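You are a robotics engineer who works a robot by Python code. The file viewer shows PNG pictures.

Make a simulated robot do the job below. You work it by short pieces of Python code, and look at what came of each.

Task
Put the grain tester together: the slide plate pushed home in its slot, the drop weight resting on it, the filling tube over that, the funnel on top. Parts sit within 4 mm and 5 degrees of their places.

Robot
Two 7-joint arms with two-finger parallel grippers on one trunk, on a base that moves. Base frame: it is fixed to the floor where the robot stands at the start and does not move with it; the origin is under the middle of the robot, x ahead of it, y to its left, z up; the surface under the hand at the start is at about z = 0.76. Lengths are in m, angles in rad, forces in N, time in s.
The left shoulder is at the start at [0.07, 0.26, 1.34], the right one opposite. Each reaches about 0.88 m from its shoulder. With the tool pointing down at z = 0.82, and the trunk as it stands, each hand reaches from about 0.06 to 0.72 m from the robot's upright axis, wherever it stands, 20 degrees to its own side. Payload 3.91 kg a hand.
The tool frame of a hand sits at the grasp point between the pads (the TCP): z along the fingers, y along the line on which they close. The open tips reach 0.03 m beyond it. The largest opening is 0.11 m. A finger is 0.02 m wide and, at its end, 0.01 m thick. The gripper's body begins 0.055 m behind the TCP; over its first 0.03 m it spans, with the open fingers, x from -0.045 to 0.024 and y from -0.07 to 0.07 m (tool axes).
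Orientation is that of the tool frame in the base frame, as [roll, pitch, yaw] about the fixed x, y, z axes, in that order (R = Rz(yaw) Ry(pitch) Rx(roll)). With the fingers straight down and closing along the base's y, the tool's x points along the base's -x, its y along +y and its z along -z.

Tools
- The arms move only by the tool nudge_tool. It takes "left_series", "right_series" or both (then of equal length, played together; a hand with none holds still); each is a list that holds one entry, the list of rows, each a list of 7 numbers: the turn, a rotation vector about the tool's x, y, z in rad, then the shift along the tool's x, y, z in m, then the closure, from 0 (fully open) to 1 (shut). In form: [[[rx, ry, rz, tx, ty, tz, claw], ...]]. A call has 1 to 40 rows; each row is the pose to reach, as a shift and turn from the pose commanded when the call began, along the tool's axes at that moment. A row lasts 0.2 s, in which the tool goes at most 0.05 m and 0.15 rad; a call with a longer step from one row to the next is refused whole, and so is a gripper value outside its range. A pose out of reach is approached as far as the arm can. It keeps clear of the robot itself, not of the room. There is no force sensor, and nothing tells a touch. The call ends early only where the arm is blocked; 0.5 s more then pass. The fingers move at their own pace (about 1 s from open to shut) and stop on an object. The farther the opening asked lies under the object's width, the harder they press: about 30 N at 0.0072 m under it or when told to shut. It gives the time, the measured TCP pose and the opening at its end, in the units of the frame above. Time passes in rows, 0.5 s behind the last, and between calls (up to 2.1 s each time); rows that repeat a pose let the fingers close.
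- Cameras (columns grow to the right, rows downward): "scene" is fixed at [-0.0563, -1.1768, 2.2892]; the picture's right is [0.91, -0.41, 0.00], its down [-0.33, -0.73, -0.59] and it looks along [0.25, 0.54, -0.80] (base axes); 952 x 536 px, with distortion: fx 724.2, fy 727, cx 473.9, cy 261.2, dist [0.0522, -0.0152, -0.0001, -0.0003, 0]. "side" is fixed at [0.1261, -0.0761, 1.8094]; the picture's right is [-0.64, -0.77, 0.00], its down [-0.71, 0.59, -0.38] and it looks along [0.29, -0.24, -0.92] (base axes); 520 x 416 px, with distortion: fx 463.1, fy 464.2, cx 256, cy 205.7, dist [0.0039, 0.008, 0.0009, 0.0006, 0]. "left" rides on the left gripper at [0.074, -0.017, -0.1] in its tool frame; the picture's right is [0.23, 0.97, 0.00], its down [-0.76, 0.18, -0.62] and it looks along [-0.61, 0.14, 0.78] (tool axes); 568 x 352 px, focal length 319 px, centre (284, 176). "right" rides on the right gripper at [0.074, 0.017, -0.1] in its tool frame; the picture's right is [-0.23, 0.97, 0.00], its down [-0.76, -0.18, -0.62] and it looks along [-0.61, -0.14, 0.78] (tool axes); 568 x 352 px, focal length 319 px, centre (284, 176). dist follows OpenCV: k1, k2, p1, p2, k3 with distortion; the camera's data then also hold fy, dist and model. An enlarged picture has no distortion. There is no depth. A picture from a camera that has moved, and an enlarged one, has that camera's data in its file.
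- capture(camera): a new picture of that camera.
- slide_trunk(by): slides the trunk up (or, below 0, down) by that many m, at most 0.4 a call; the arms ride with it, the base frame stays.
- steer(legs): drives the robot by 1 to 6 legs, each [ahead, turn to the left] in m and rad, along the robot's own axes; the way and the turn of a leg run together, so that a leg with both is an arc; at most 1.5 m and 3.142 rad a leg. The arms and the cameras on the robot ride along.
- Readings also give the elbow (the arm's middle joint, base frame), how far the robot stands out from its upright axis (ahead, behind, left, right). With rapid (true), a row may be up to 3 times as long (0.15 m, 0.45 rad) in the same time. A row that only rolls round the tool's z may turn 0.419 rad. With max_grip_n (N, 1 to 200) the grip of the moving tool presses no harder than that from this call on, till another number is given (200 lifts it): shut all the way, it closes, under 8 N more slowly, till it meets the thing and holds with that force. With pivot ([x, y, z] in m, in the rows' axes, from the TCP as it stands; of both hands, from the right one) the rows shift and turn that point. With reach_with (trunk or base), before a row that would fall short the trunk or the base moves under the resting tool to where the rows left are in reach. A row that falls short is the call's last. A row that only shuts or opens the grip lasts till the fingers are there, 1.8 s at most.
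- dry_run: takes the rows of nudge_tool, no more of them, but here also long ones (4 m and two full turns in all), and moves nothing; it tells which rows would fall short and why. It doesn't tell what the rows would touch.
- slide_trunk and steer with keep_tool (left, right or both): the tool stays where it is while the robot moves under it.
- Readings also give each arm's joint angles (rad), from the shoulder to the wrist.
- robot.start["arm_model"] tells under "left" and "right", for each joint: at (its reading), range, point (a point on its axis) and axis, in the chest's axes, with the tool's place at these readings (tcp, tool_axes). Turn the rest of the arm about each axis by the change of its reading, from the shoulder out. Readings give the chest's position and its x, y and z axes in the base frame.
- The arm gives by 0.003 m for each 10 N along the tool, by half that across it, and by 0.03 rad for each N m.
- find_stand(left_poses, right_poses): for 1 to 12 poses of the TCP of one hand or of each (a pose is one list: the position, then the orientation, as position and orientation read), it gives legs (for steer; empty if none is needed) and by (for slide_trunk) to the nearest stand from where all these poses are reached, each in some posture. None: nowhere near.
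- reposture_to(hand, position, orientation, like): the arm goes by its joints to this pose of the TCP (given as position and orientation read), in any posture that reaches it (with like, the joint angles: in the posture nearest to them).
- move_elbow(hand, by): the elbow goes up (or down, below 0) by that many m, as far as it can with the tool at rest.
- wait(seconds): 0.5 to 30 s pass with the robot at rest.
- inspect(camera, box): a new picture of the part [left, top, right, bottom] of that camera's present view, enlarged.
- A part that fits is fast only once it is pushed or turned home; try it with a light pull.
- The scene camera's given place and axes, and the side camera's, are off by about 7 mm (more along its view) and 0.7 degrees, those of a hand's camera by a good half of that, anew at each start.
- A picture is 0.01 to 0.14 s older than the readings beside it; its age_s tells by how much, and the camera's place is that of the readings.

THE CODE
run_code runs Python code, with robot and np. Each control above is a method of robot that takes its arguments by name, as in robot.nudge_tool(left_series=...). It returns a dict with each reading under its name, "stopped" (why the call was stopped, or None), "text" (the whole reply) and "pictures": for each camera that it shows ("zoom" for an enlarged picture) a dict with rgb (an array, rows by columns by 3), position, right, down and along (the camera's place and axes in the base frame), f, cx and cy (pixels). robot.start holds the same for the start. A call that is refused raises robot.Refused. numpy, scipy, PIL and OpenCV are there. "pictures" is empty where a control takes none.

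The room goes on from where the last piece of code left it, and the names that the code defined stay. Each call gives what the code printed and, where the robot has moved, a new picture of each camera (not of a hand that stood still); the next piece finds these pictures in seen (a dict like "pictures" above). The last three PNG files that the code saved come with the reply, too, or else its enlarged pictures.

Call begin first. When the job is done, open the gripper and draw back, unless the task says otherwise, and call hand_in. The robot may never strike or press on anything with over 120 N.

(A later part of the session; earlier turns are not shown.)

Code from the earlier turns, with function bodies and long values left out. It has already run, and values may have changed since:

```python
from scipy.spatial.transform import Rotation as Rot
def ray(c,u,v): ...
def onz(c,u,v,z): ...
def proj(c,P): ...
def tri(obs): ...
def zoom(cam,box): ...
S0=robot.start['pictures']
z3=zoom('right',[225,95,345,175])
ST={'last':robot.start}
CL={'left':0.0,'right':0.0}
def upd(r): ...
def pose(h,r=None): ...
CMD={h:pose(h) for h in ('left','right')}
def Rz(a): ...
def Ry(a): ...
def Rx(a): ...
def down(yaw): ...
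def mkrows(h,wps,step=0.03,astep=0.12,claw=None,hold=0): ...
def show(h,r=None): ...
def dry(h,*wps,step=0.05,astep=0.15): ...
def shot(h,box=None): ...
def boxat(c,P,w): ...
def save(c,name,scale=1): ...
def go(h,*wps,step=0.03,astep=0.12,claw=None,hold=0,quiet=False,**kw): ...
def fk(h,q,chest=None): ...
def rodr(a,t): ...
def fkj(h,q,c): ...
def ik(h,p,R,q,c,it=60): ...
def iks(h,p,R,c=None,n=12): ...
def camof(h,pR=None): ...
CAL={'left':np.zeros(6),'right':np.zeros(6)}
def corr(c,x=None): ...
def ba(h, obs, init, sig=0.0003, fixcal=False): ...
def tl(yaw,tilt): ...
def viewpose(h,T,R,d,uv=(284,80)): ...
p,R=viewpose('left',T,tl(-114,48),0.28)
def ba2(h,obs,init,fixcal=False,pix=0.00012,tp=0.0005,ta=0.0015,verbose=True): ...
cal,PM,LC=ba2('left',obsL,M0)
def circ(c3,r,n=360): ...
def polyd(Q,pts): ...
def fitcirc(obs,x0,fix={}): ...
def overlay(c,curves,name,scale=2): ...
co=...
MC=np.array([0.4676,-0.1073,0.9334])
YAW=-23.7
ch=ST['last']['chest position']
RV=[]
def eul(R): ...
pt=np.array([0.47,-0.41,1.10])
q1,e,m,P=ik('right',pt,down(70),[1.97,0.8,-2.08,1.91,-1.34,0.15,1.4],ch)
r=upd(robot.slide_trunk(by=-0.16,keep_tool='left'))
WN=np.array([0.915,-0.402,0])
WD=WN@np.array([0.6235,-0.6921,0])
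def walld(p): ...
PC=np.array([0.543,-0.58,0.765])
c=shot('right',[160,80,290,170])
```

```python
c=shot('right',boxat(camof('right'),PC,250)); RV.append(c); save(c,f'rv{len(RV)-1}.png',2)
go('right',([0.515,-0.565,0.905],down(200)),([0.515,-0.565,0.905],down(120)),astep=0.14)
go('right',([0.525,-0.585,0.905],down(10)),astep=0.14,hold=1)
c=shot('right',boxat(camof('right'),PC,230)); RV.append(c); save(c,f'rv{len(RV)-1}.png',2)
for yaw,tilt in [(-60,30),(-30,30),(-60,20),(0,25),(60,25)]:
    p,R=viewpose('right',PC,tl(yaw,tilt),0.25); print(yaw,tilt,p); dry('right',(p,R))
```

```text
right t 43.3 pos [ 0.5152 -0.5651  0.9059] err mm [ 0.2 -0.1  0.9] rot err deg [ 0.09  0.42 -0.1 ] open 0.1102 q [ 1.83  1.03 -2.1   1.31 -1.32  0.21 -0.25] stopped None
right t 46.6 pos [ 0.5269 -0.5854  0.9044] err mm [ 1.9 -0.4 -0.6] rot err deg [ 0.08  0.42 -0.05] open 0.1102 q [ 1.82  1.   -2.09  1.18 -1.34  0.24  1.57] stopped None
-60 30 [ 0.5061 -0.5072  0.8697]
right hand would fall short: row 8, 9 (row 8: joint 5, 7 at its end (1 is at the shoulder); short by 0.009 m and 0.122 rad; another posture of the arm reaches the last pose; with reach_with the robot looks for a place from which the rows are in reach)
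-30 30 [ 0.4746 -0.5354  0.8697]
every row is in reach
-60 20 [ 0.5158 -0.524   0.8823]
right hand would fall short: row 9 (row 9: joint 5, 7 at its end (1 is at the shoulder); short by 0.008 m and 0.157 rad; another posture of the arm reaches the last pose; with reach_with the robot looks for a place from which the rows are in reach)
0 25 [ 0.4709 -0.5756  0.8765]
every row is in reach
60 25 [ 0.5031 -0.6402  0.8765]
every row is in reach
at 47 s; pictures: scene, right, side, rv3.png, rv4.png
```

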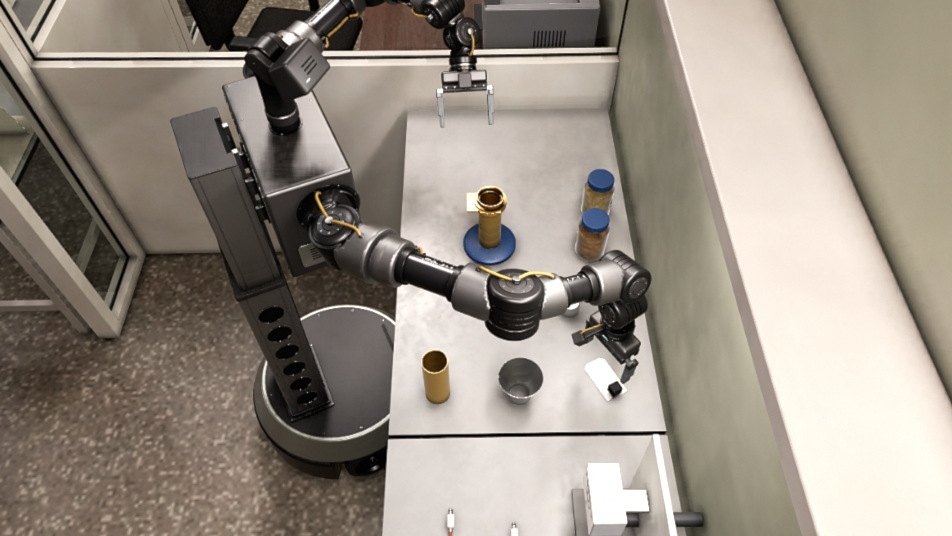

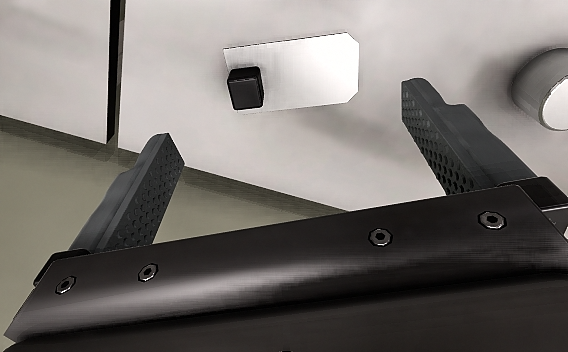

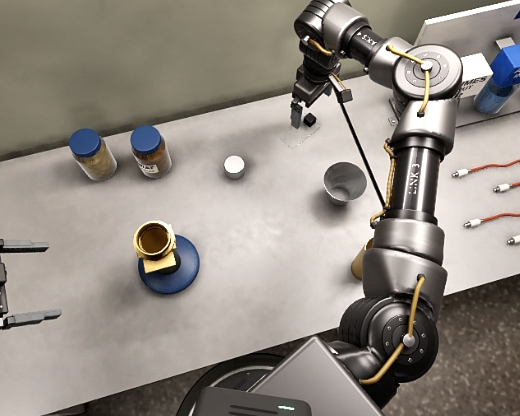

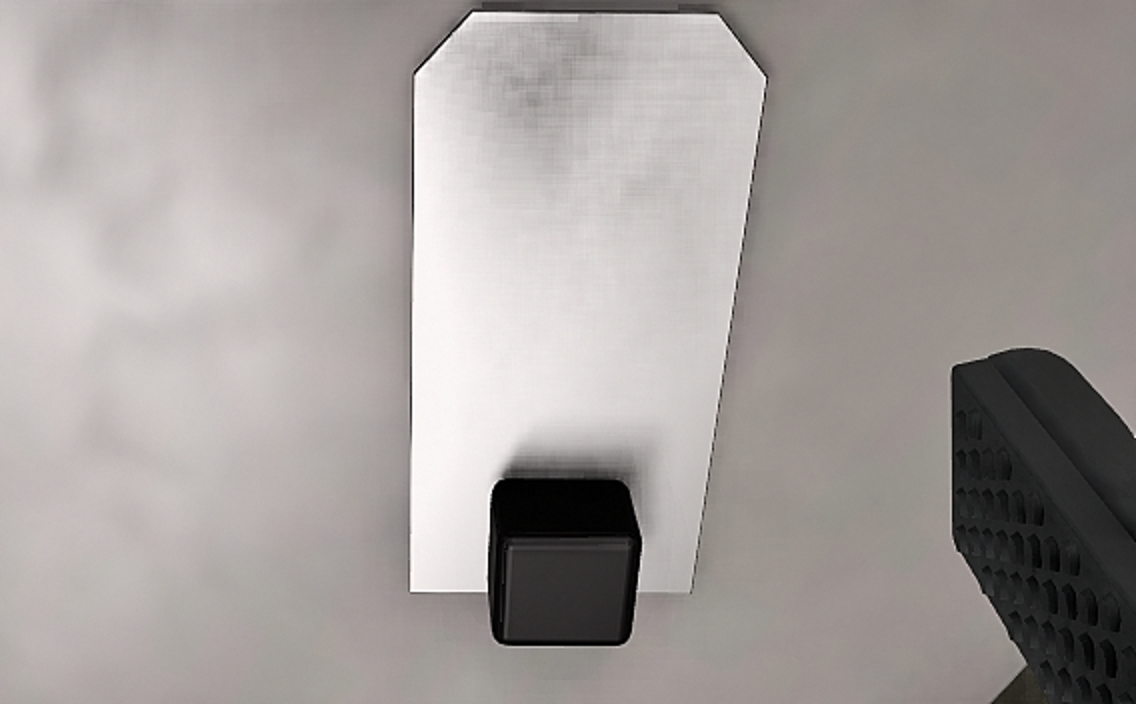

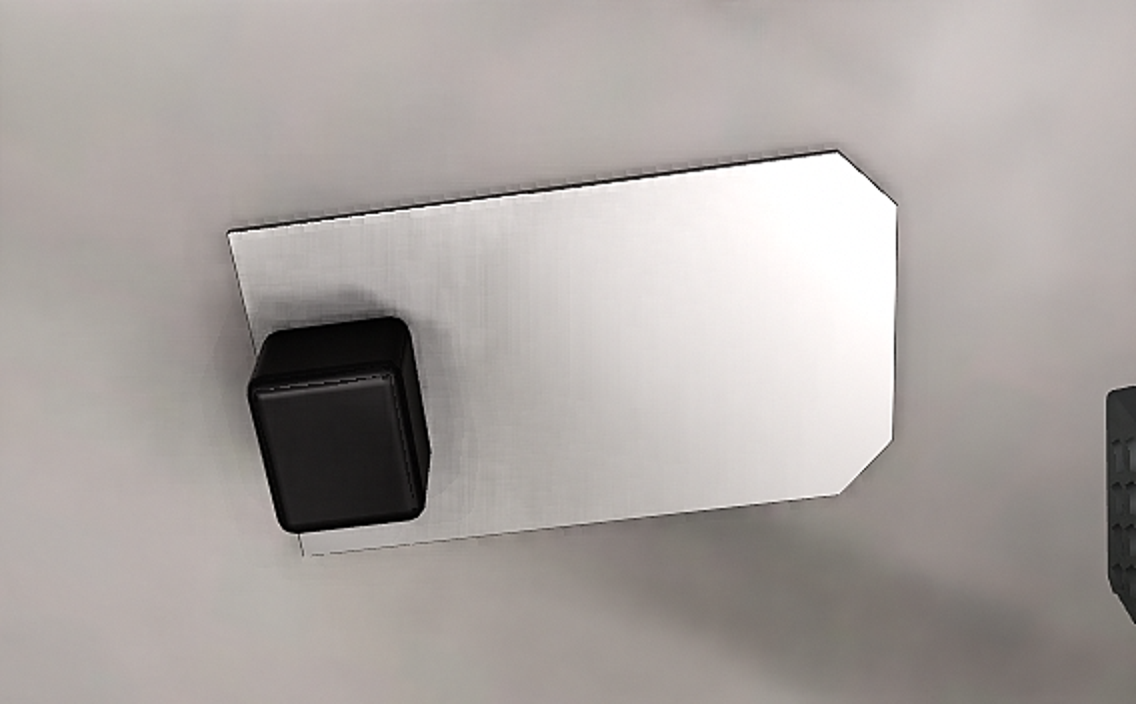

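```python
p,R=viewpose('right',PC,tl(-25,30),0.27); print(p)
go('right',(p,R),hold=1)
c=shot('right',boxat(camof('right'),PC,190)); RV.append(c); save(c,f'rv{len(RV)-1}.png',2)
z3=dict(z3); z3['hand']='right'; z3['tcp']=pose('right',robot.start)
```

```text
[ 0.4576 -0.5334  0.8822]
right t 48.3 pos [ 0.4573 -0.533   0.8829] err mm [-0.3  0.4  0.7] rot err deg [-0.23  0.27 -0.38] open 0.1102 q [ 1.69  1.39 -1.96  2.06 -1.05 -0.56  2.57] stopped None
at 48 s; pictures: scene, right, side, rv5.png
```

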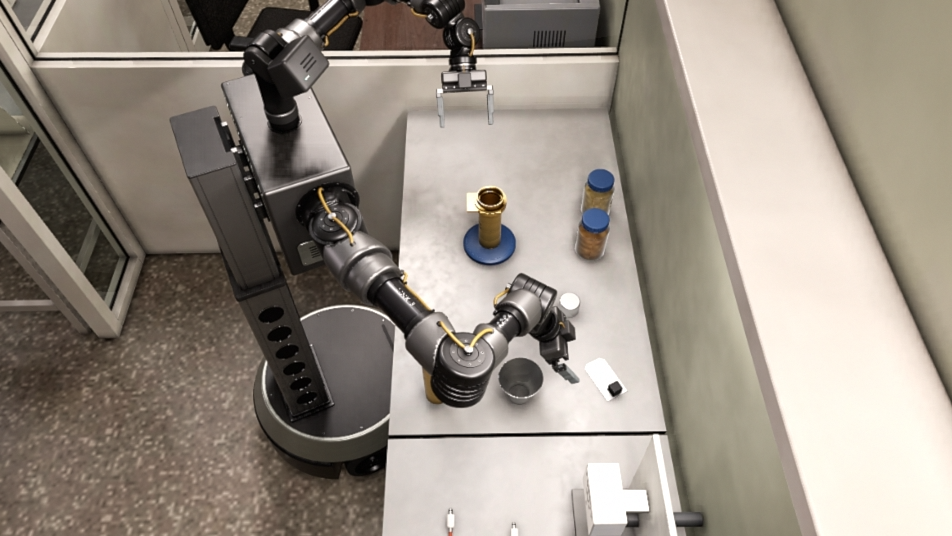

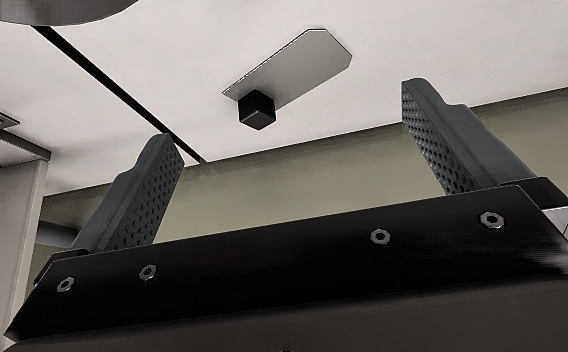

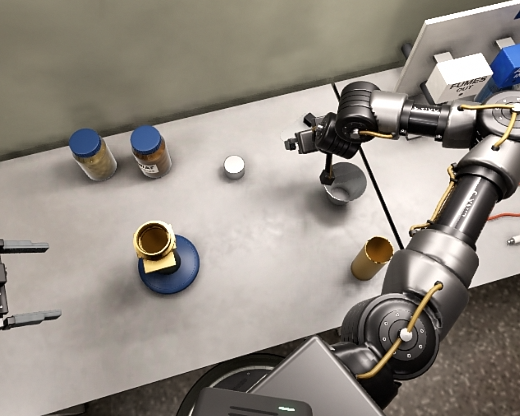

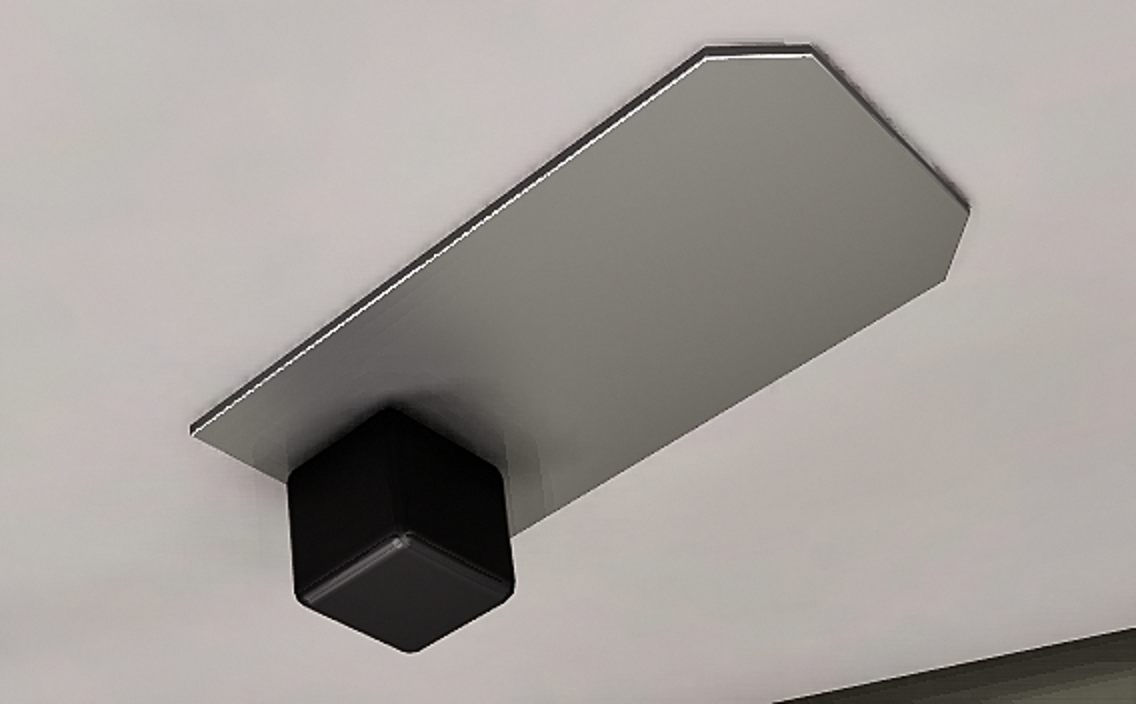

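```python
obsR=[(z3,dict(RL=(112.5,172),AL=(381,99),TL=(415,115),TR=(441,208),AR=(422,236)),1),
(RV[0],dict(RL=(285,37),AL=(573,186),TL=(588,222),TR=(547,322),AR=(514,332),RR=(243,202)),2),
(RV[1],dict(RR=(263,37),AR=(489,608),TR=(553,640),TL=(758,595),AL=(796,538)),2),
(RV[2],dict(TL=(207,169),AL=(275,221),RL=(884,141)),2),
(RV[3],dict(RL=(410,593),AL=(414,75),TL=(471,13),TR=(719,14),AR=(766,77),RR=(692,593)),2),
(RV[4],dict(RL=(229,234),AL=(838,153),TL=(896,206),TR=(892,439),AR=(838,494),RR=(302,556)),2),
(RV[5],dict(RL=(191,435),AL=(707,59),TL=(811,56),TR=(969,213),AR=(945,280)),2)]
cal,PP,RC=ba2('right',obsR,PC)
CAL['right']=cal
u=PP['AL']-PP['RL']+PP['AR']-PP['RR']; PY=np.degrees(np.arctan2(u[1],u[0])); PO=(PP['RL']+PP['RR'])/2
print(PY,PO)
for k in PP: print(k,np.round(Rz(-PY)@(PP[k]-PO)*1e3,2))
def boxc(o,yaw,x0,x1,y0,y1,z0,z1):
    f=lambda z:np.array([[x0,y0,z],[x1,y0,z],[x1,y1,z],[x0,y1,z]])@Rz(yaw).T+o
    return [f(z0),f(z1)]
cur=boxc(PO,PY,0.002,0.024,-0.012,0.012,0,0.024)
overlay(RC[6],cur,'o1.png');overlay(RC[5],cur,'o2.png');overlay(RC[4],cur,'o3.png')
print(onz(RC[6],775/2,352,PO[2]-0.0015),onz(RC[6],568,314,PO[2]-0.0015))
```

```text
cal mm [ 0.455   2.3607 -4.4555] deg [ 0.0336 -0.0258  0.0753] sd [0.5378 0.9884 0.9872] [0.1082 0.1277 0.164 ] pix rms 0.8389858999925034 pose rms 0.6692769000667811
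AL [ 0.514  -0.5385  0.7618] [0.27 0.26 1.19]
AR [ 0.5692 -0.5346  0.7615] [0.33 0.34 1.21]
RL [ 0.5202 -0.6312  0.7621] [0.33 0.31 1.2 ]
RR [ 0.5757 -0.6278  0.7611] [0.41 0.38 1.23]
TL [ 0.522  -0.529   0.7618] [0.29 0.27 1.19]
TR [ 0.5598 -0.5264  0.7614] [0.33 0.33 1.2 ]
93.91868941825682 [ 0.5479 -0.6295  0.7616]
AL [93.14 27.7   0.24]
AR [ 93.16 -27.7   -0.07]
RL [ 0.21 27.77  0.47]
RR [ -0.21 -27.77  -0.47]
TL [101.97  18.99   0.25]
TR [102.03 -18.89  -0.18]
[ 0.6593 -0.6152  0.7601] [ 0.6864 -0.5514  0.7601]
at 48 s; pictures: o1.png, o2.png, o3.png
```

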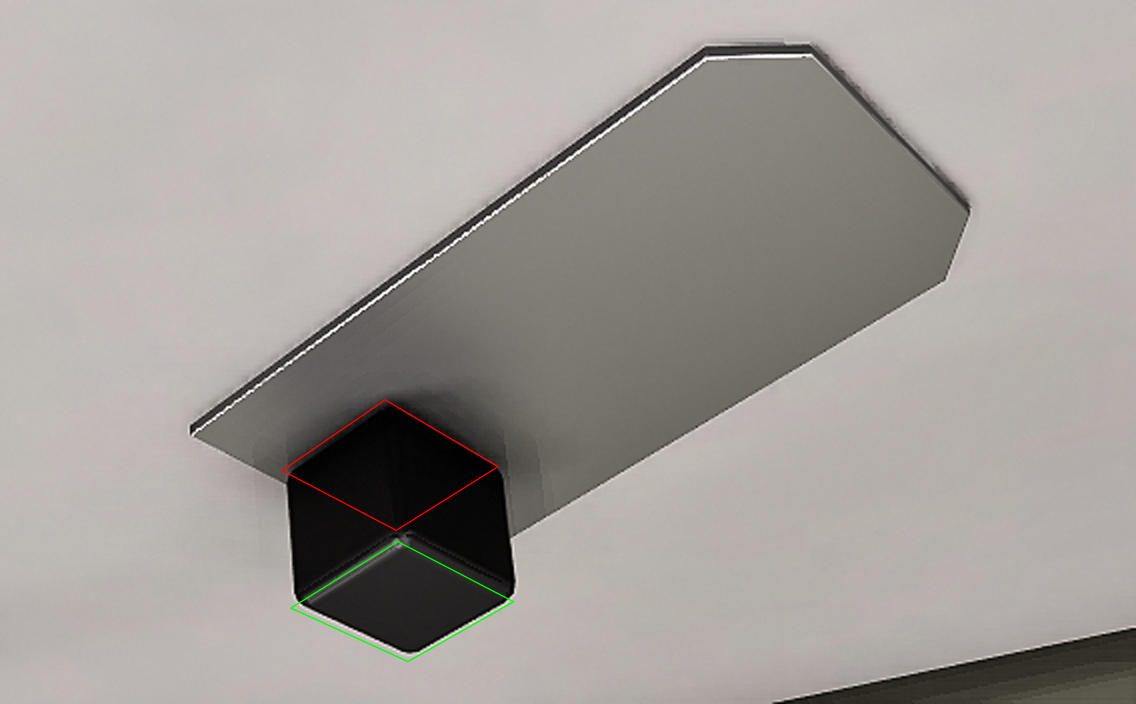

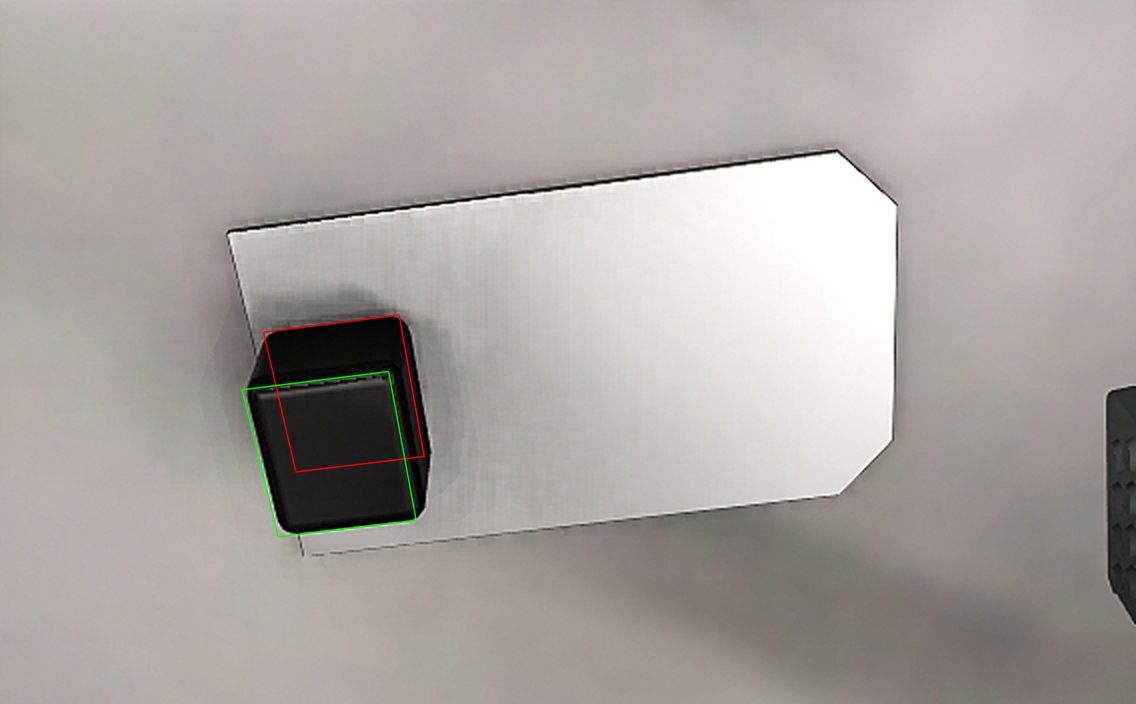

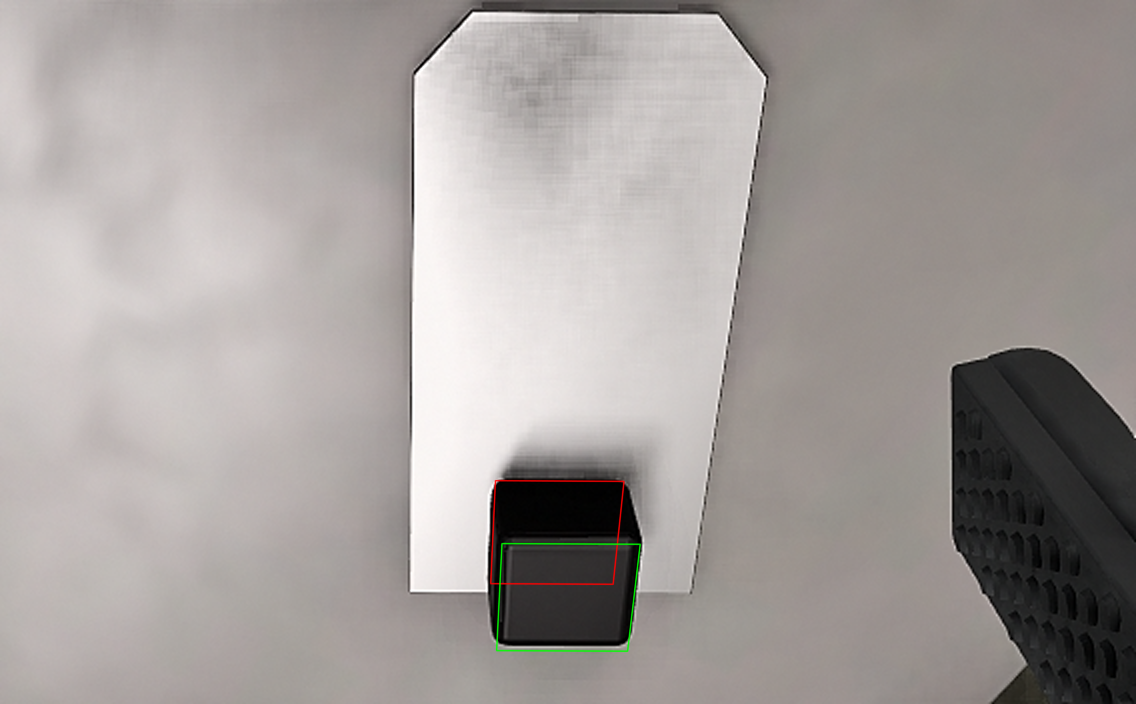

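```python
for z in (1.10,1.14,1.18): 
    p=onz(S0['scene'],651,275,z); print(p,walld(p))
for uv in [(665,430),(611,112)]: print('table edge',walld(onz(S0['scene'],*uv,0.76)))
KN=PO+Rz(PY)@np.array([0.014,0,0]); print(KN,walld(KN))
go('right',([0.50,-0.57,0.90],down(30)),([KN[0]-0.01,KN[1]+0.004,0.87],down(PY)),claw=0.5,astep=0.14)
save(shot('scene',[540,250,720,420]),'o1.png')
```

```text
[ 0.6169 -0.5569  1.1   ] 0.06037081900090713
[ 0.5943 -0.5777  1.14  ] 0.0727084167472607
[ 0.5716 -0.5986  1.18  ] 0.08504601449361437
table edge -0.007706105946645336
table edge -0.018005833330785426
[ 0.547  -0.6155  0.7616] 0.10079333719635664
right t 52.0 pos [ 0.5375 -0.6125  0.8703] err mm [ 0.5 -1.   0.3] rot err deg [0.04 0.21 0.14] open 0.0552 q [ 1.76  0.92 -2.26  1.01 -1.16  0.38  0.05] stopped None
at 52 s; pictures: scene, right, side, o1.png
```

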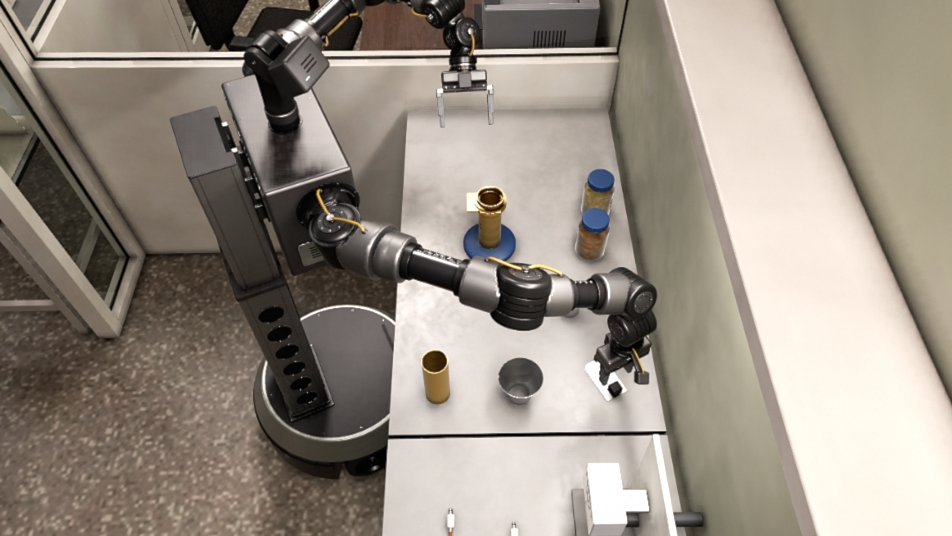

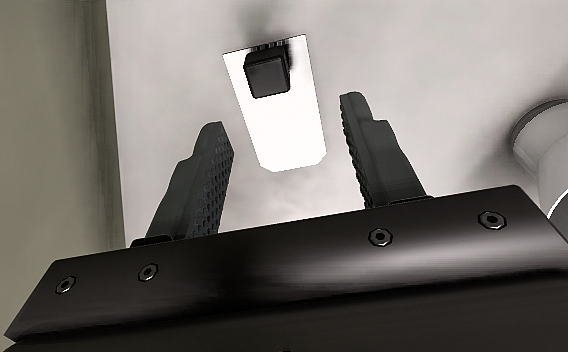

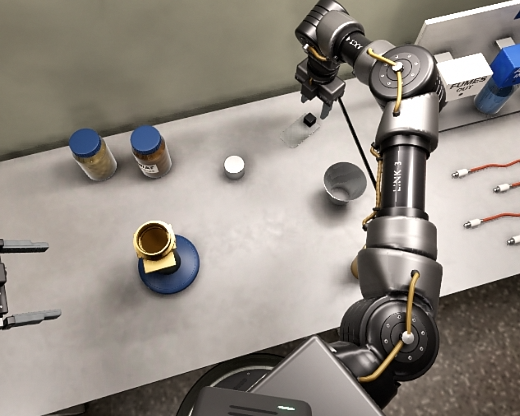

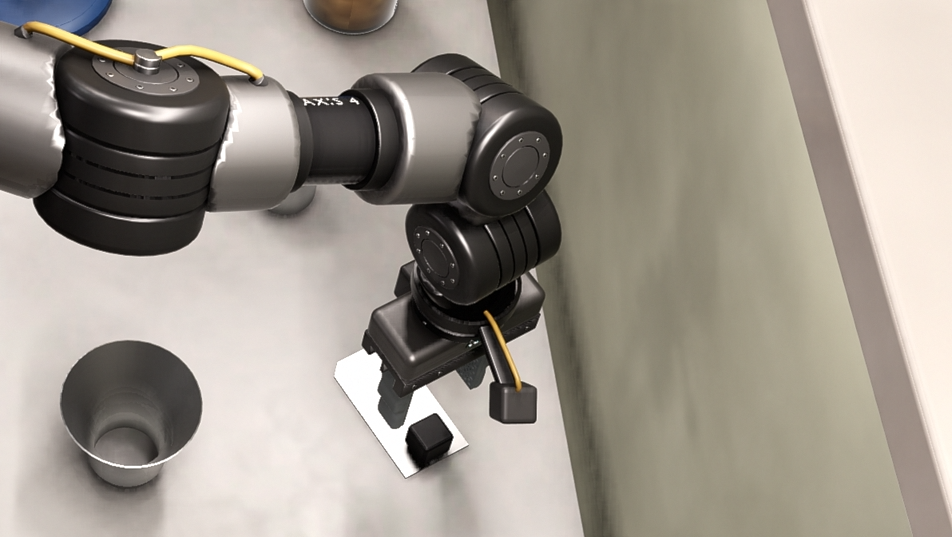

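```python
go('right',([KN[0],KN[1],0.82],down(PY)),step=0.015,hold=2)
c=shot('right',[160,20,420,200]); cc=corr(c)
plate_xy=np.array([[0,27.75],[93.1,27.75],[102,18.9],[102,-18.9],[93.1,-27.75],[0,-27.75]])*1e-3
def platecur(o,R):
    f=lambda z:np.array([[2,-12,z],[26,-12,z],[26,12,z],[2,12,z]])*1e-3@R.T+o
    return [np.c_[plate_xy,np.zeros(6)]@R.T+o,f(0),f(24)]
def padcur(h,pR=None,op=None):
    p,R=pR or pose(h); op=ST['last'][h+'_opening'] if op is None else op
    return [np.array([[-.01,s*op/2,.03],[.01,s*op/2,.03],[.01,s*op/2,-.02],[-.01,s*op/2,-.02]])@R.T+p for s in(1,-1)]
overlay(cc,platecur(PO,Rz(PY))+padcur('right'),'o1.png')
```

```text
right t 53.5 pos [ 0.5465 -0.616   0.8196] err mm [-0.5 -0.5 -0.4] rot err deg [-0.02  0.26 -0.03] open 0.0552 q [ 1.59  0.87 -2.21  0.85 -1.09  0.4   0.01] stopped None
at 53 s; pictures: scene, right, side, o1.png
```

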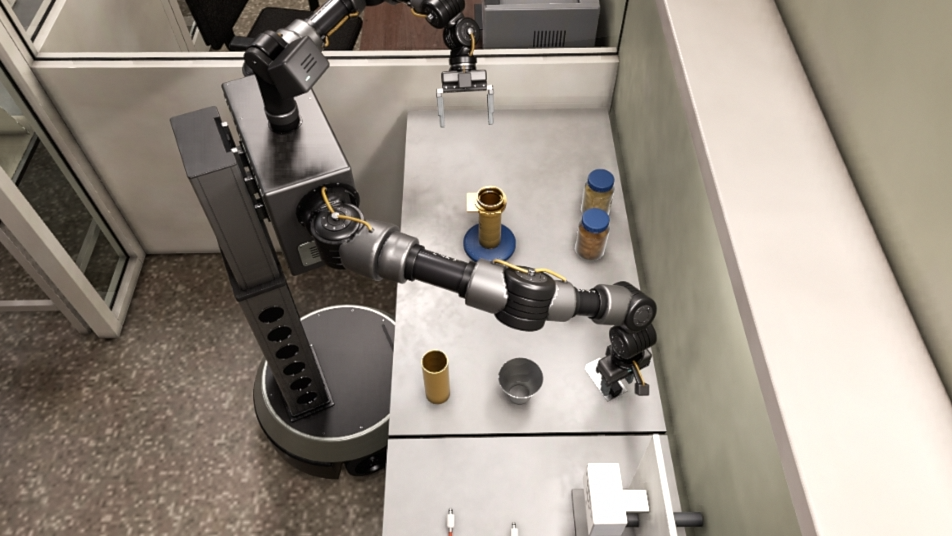

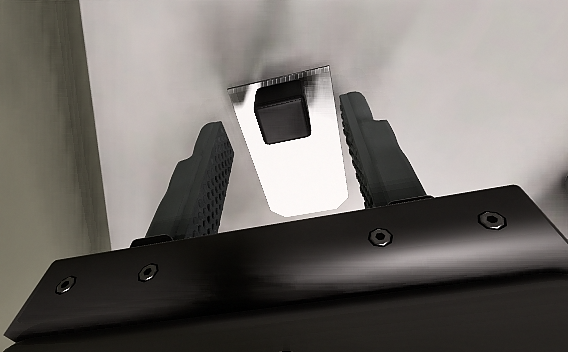

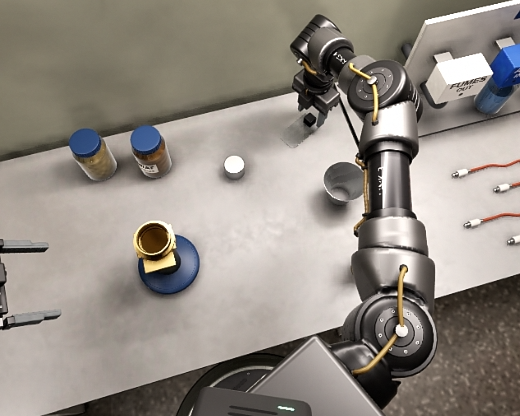

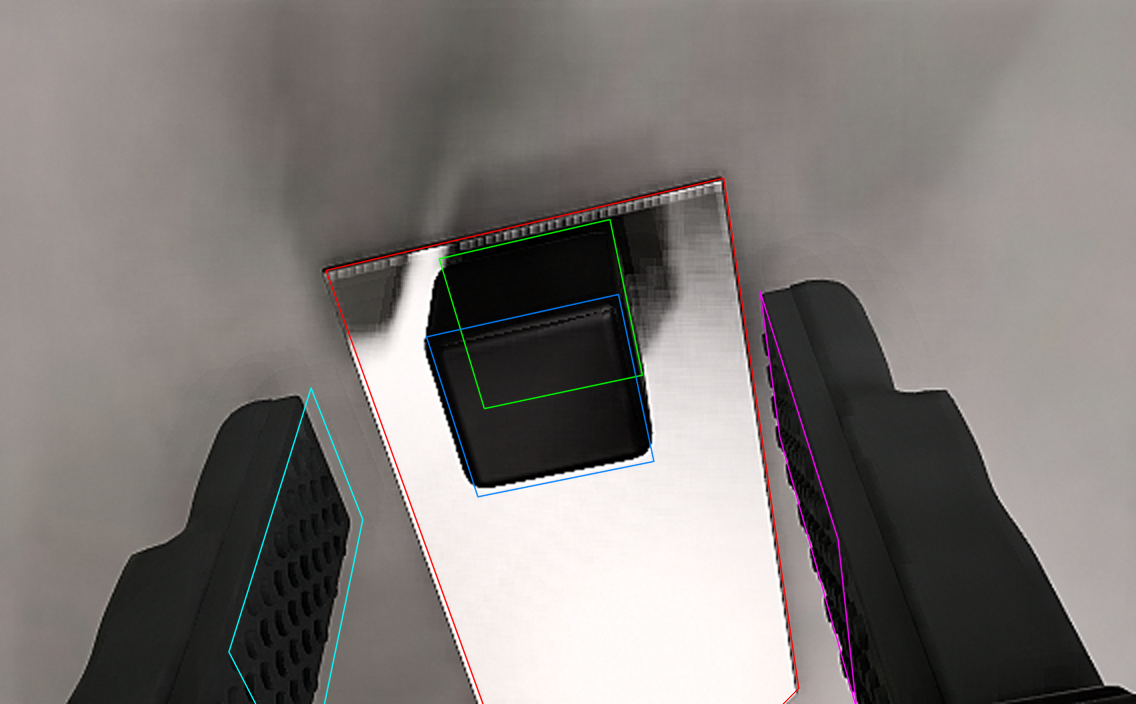

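```python
go('right',([KN[0],KN[1],0.795],down(PY)),step=0.008,hold=2)
def grip(h,claw,n=3,**kw):
    r=upd(robot.nudge_tool(**{h+'_series':[[[0,0,0,0,0,0,float(claw)]]*n]},**kw)); CL[h]=claw; show(h,r); return r
grip('right',0.72,2)
grip('right',1.0,3,max_grip_n=30)
G0=pose('right')
c=shot('right',[160,50,420,230]); overlay(corr(c),platecur(PO,Rz(PY))+padcur('right'),'o1.png')
go('right',([KN[0]-0.003,KN[1]+0.002,0.83],down(PY)),step=0.01,hold=2)
def carry(o,R,G,now):
    T=now[1]@G[1].T
    return now[0]+T@(o-G[0]),T@R
c=shot('right',[160,50,420,230]); overlay(corr(c),platecur(*carry(PO,Rz(PY),G0,pose('right')))+padcur('right'),'o2.png')
```

```text
right t 54.7 pos [ 0.5473 -0.6157  0.7947] err mm [ 0.3 -0.2 -0.3] rot err deg [-0.02  0.26 -0.03] open 0.0552 q [ 1.53  0.84 -2.2   0.81 -1.04  0.42  0.01] stopped None
right t 55.7 pos [ 0.5474 -0.6157  0.7946] err mm [ 0.4 -0.2 -0.4] rot err deg [-0.02  0.26 -0.03] open 0.0311 q [ 1.53  0.84 -2.2   0.8  -1.04  0.42  0.01] stopped None
right t 56.9 pos [ 0.5473 -0.6169  0.7956] err mm [ 0.3 -1.4  0.6] rot err deg [-0.02  0.26 -0.03] open 0.0252 q [ 1.53  0.84 -2.2   0.8  -1.05  0.42  0.01] stopped None
right t 58.2 pos [ 0.5451 -0.6146  0.8296] err mm [ 1.1 -1.1 -0.4] rot err deg [-0.02  0.26 -0.03] open 0.0252 q [ 1.62  0.89 -2.19  0.89 -1.12  0.38  0.01] stopped None
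at 58 s; pictures: scene, right, side, o1.png, o2.png
```

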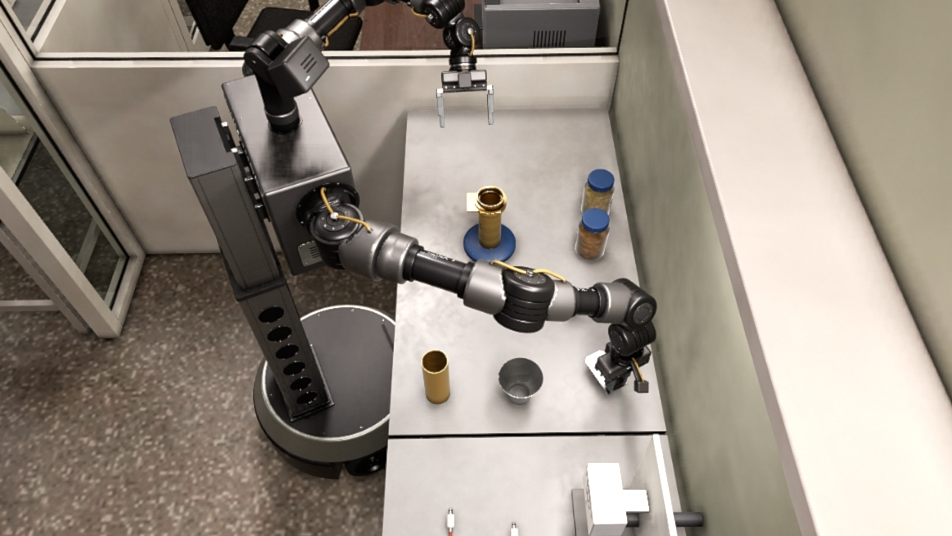

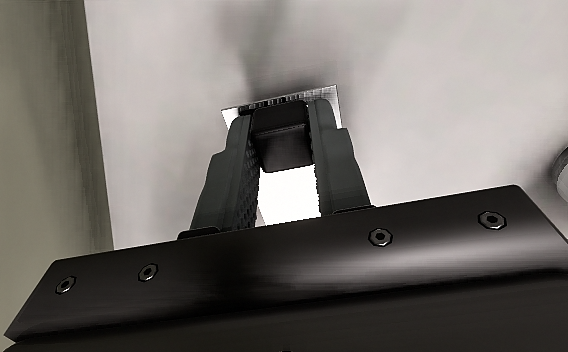

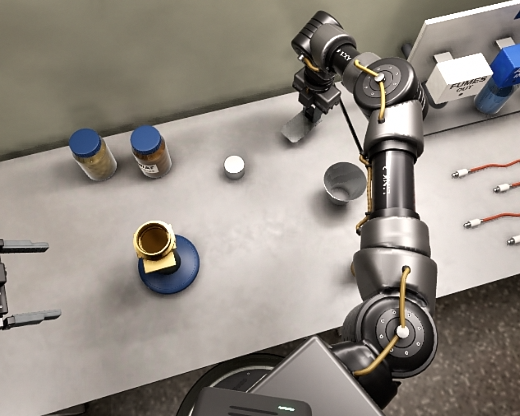

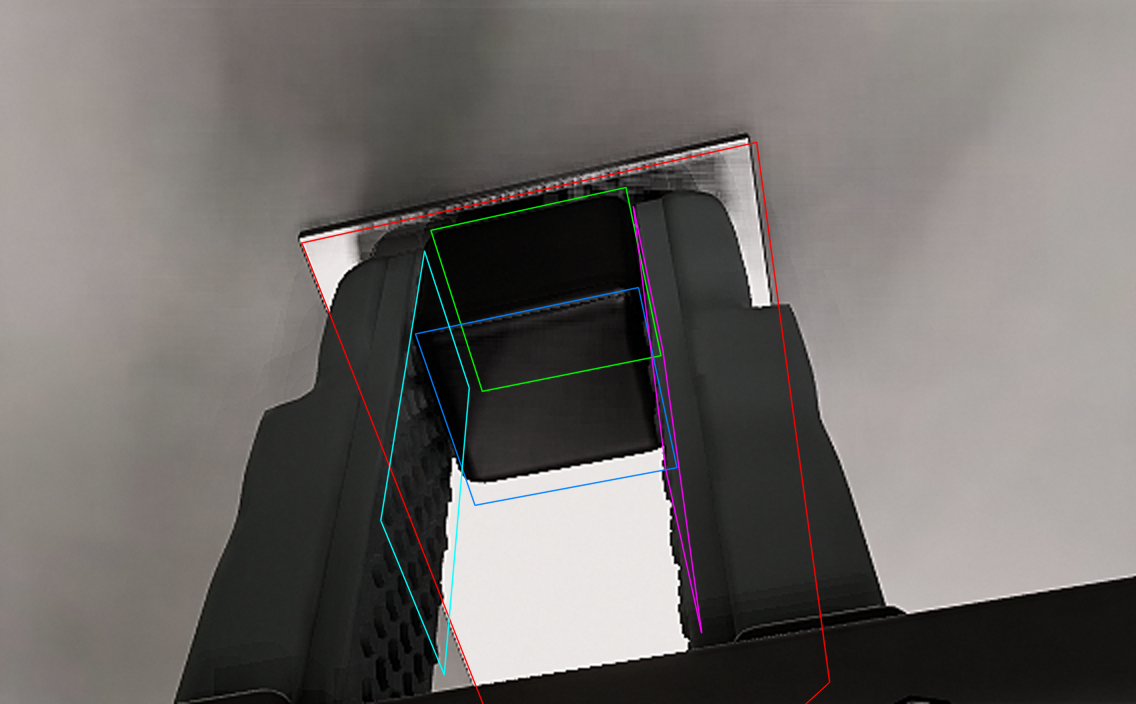

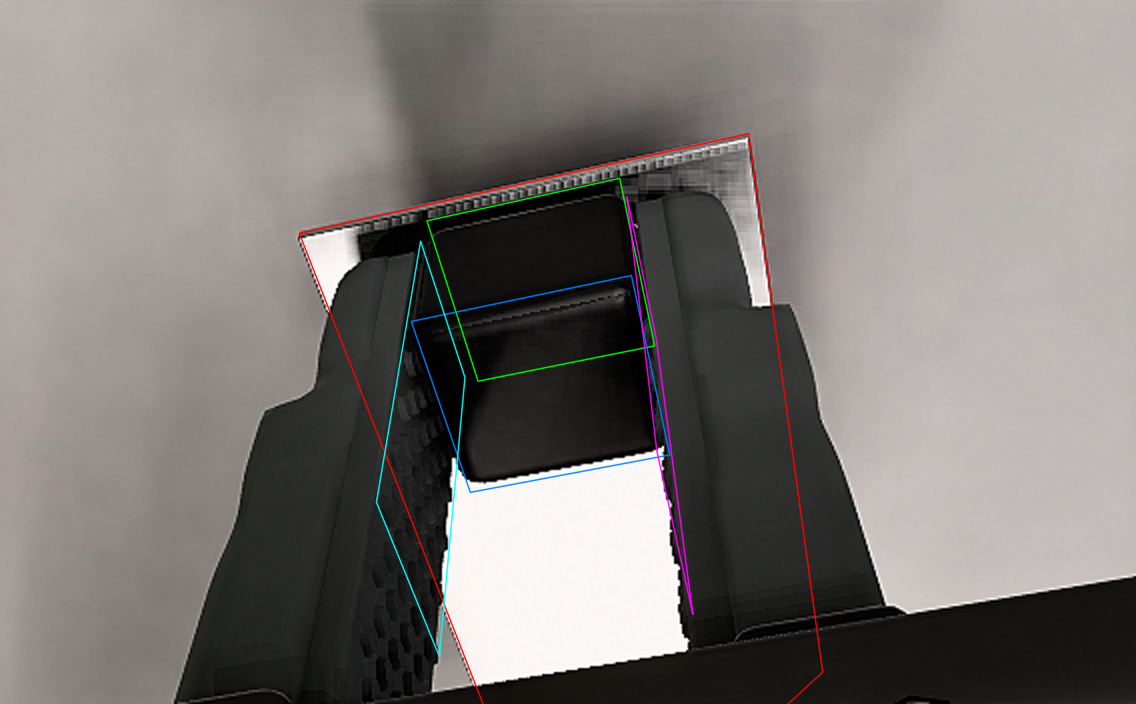

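```python
go('right',([0.51,-0.56,0.92],down(105)),step=0.02)
U=Rz(YAW)[:,0]; V=Rz(YAW)[:,1]
def mp(u,v,z): return np.array([MC[0],MC[1],0])+U*u+V*v+np.array([0,0,z])
wps=[([0.45,-0.38,1.01],down(190)),([0.38,-0.20,1.02],down(270)),(mp(-0.145,0,1.02),down(YAW)),(mp(-0.14,0,0.975),None),(mp(-0.055,0,0.968),None)]
dry('right',*wps)
for cz in (1.18,1.26,1.34):
    for p in (mp(-0.14,0,0.975),mp(-0.055,0,0.968)):
        q,e,m,P=ik('right',p,down(YAW),[1.92,0.18,-1.98,2.09,-1.1,0.13,-2.42],[0,0,cz]); print(cz,np.round(q,2),round(e,4),round(m,2),P[3])
```

```text
right t 59.9 pos [ 0.5107 -0.5606  0.9206] err mm [ 0.7 -0.6  0.6] rot err deg [-0.34  0.18 -0.06] open 0.0252 q [ 1.89  1.04 -2.12  1.37 -1.35  0.2   0.05] stopped None
right hand would fall short: row 22, 23, 24, 25, 26, 27, 28, 29, 30, 31 (row 22: joint 3, 7 at its end (1 is at the shoulder); short by 0.006 m and 1.728 rad; another posture of the arm reaches the last pose; with reach_with the robot looks for a place from which the rows are in reach)
1.18 [ 2.04  0.06 -1.85  2.31 -1.08  0.19 -2.07] 0.0 0.21 [ 0.4123 -0.2527  1.3436]
1.18 [ 2.01  0.19 -1.96  2.12 -1.1   0.22 -2.41] 0.0 0.37 [ 0.416  -0.3036  1.3294]
1.26 [ 1.83  0.01 -1.96  2.26 -1.11 -0.03 -2.11] 0.0 0.26 [ 0.4387 -0.2357  1.3458]
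1.26 [ 1.81  0.17 -2.01  2.06 -1.11  0.03 -2.45] 0.0 0.36 [ 0.4397 -0.295   1.3376]
1.34 [ 1.61  0.   -2.04  2.14 -1.15 -0.21 -2.22] 0.0 0.32 [ 0.4484 -0.2327  1.3401]
1.34 [ 1.61  0.15 -2.05  1.95 -1.11 -0.13 -2.55] 0.0 0.36 [ 0.4481 -0.2907  1.3414]
at 60 s; pictures: scene, right, side
```

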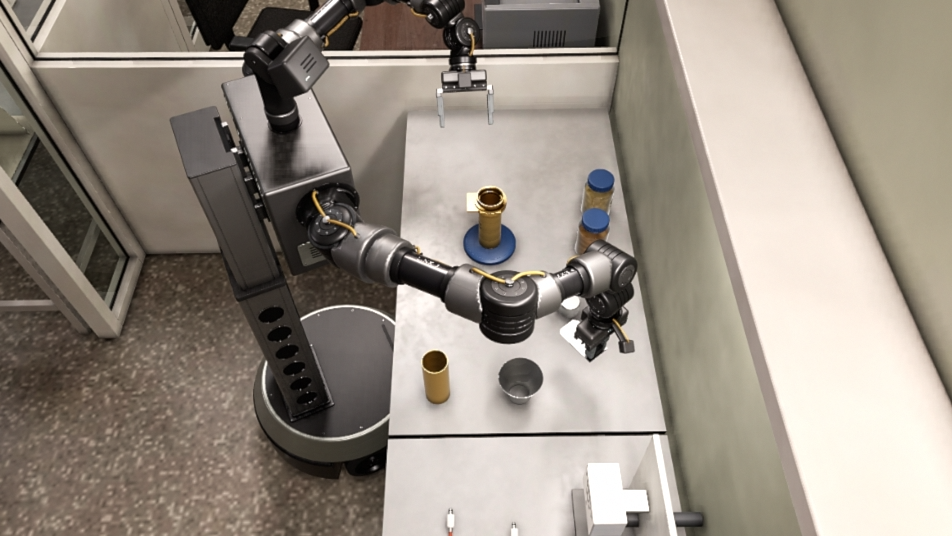

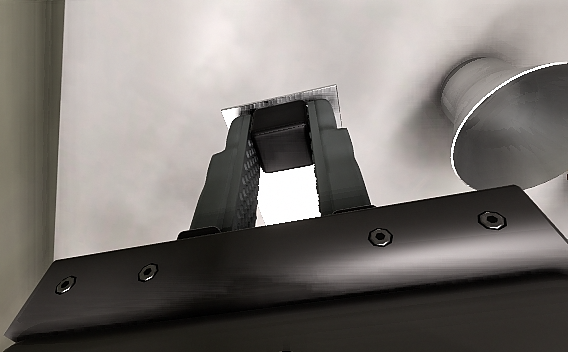

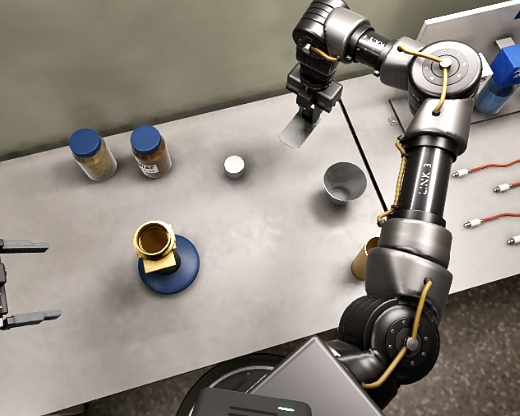

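```python
def tryg(h,*wps,**kw):
    rows,p,R=mkrows(h,wps,kw.get('step',0.03),kw.get('astep',0.12))
    t=robot.dry_run(**{h+'_series':[rows]})['text']
    if 'every row is in reach' not in t:
        print(t); raise RuntimeError('dry run')
    return go(h,*wps,**kw)
tryg('right',wps[0])
tryg('right',wps[1])
tryg('right',wps[2])
```

```text
right t 62.9 pos [ 0.4513 -0.3791  1.0093] err mm [ 1.3  0.9 -0.7] rot err deg [-0.37 -0.07 -0.03] open 0.0252 q [ 2.22  0.91 -2.17  2.06 -1.34  0.3  -0.67] stopped None
right t 65.7 pos [ 0.3814 -0.2002  1.0188] err mm [ 1.4 -0.2 -1.2] rot err deg [ 0.11  0.15 -0.05] open 0.0252 q [ 2.17  0.53 -1.94  2.4  -1.16  0.31 -1.31] stopped None
right t 68.2 pos [ 0.3358 -0.0482  1.0191] err mm [ 1.   0.8 -0.9] rot err deg [-0.12  0.24 -0.28] open 0.0252 q [ 2.14  0.09 -1.78  2.31 -1.07  0.32 -2.06] stopped None
at 68 s; pictures: scene, right, side
```

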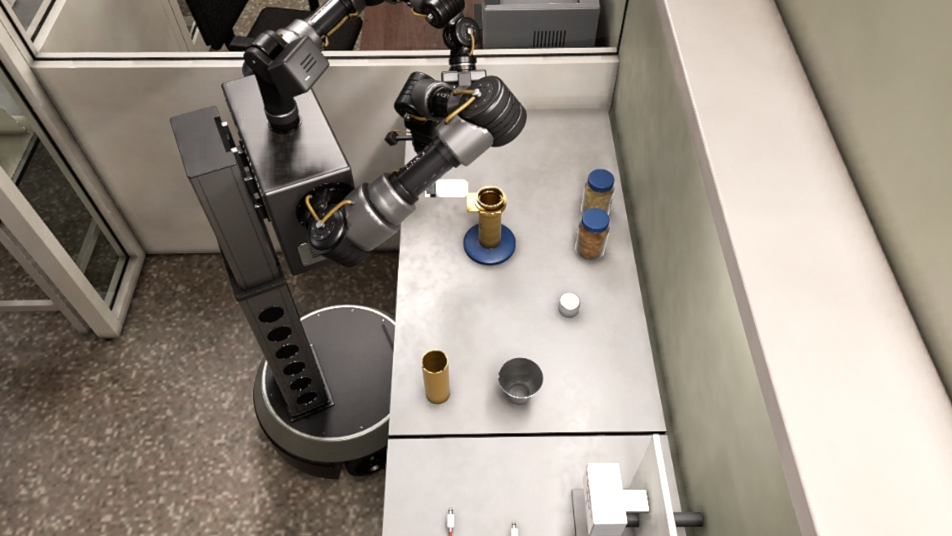

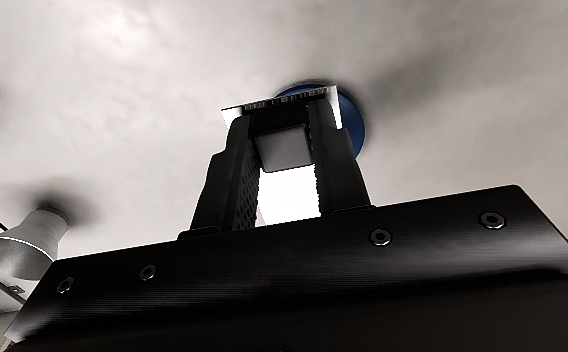

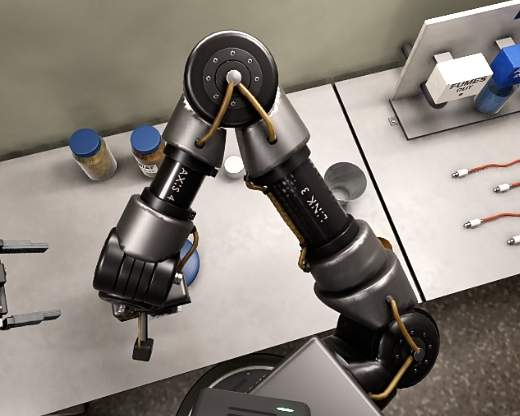

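```python
tryg('right',(mp(-0.142,0,0.978),down(YAW)),step=0.012,hold=2)
TV=mp(-0.06,0,0.94)
p,R=viewpose('left',TV,tl(-114,45),0.31); print(p,(p-MC)@V)
tryg('left',(p,R),hold=2)
GP=pose('right')
cA=shot('left',boxat(camof('left'),mp(-0.06,0,0.94),250))
o,Rp=carry(PO,Rz(PY),G0,GP)
mpts=lambda:[np.array([PM[k] for k in('SL','IL')]+[mp(-0.0303,-0.0296,0.9333),PM['SR']]),np.array([PM[k] for k in('NL','FL','FR','NR')]),circ(co[:3],co[3])]
overlay(corr(cA),platecur(o,Rp)+mpts(),'o1.png'); save(cA,'o2.png',2)
cS=shot('scene',[405,165,515,227]); save(cS,'o3.png')
```

```text
right t 69.7 pos [ 0.3385 -0.0514  0.9771] err mm [ 0.9 -1.2 -0.9] rot err deg [-0.22  0.29 -0.28] open 0.0252 q [ 2.04  0.06 -1.85  2.31 -1.08  0.2  -2.06] stopped None
[0.4695 0.067  1.0454] 0.16033584009374774
left t 70.6 pos [0.4704 0.066  1.0453] err mm [ 0.9 -1.  -0.1] rot err deg [-0.2   0.06 -0.09] open 0.1101 q [ 1.72  0.59 -1.59  1.83 -0.91  0.61  1.09] stopped None
at 71 s; pictures: scene, right, left, side, o1.png, o2.png, o3.png
```

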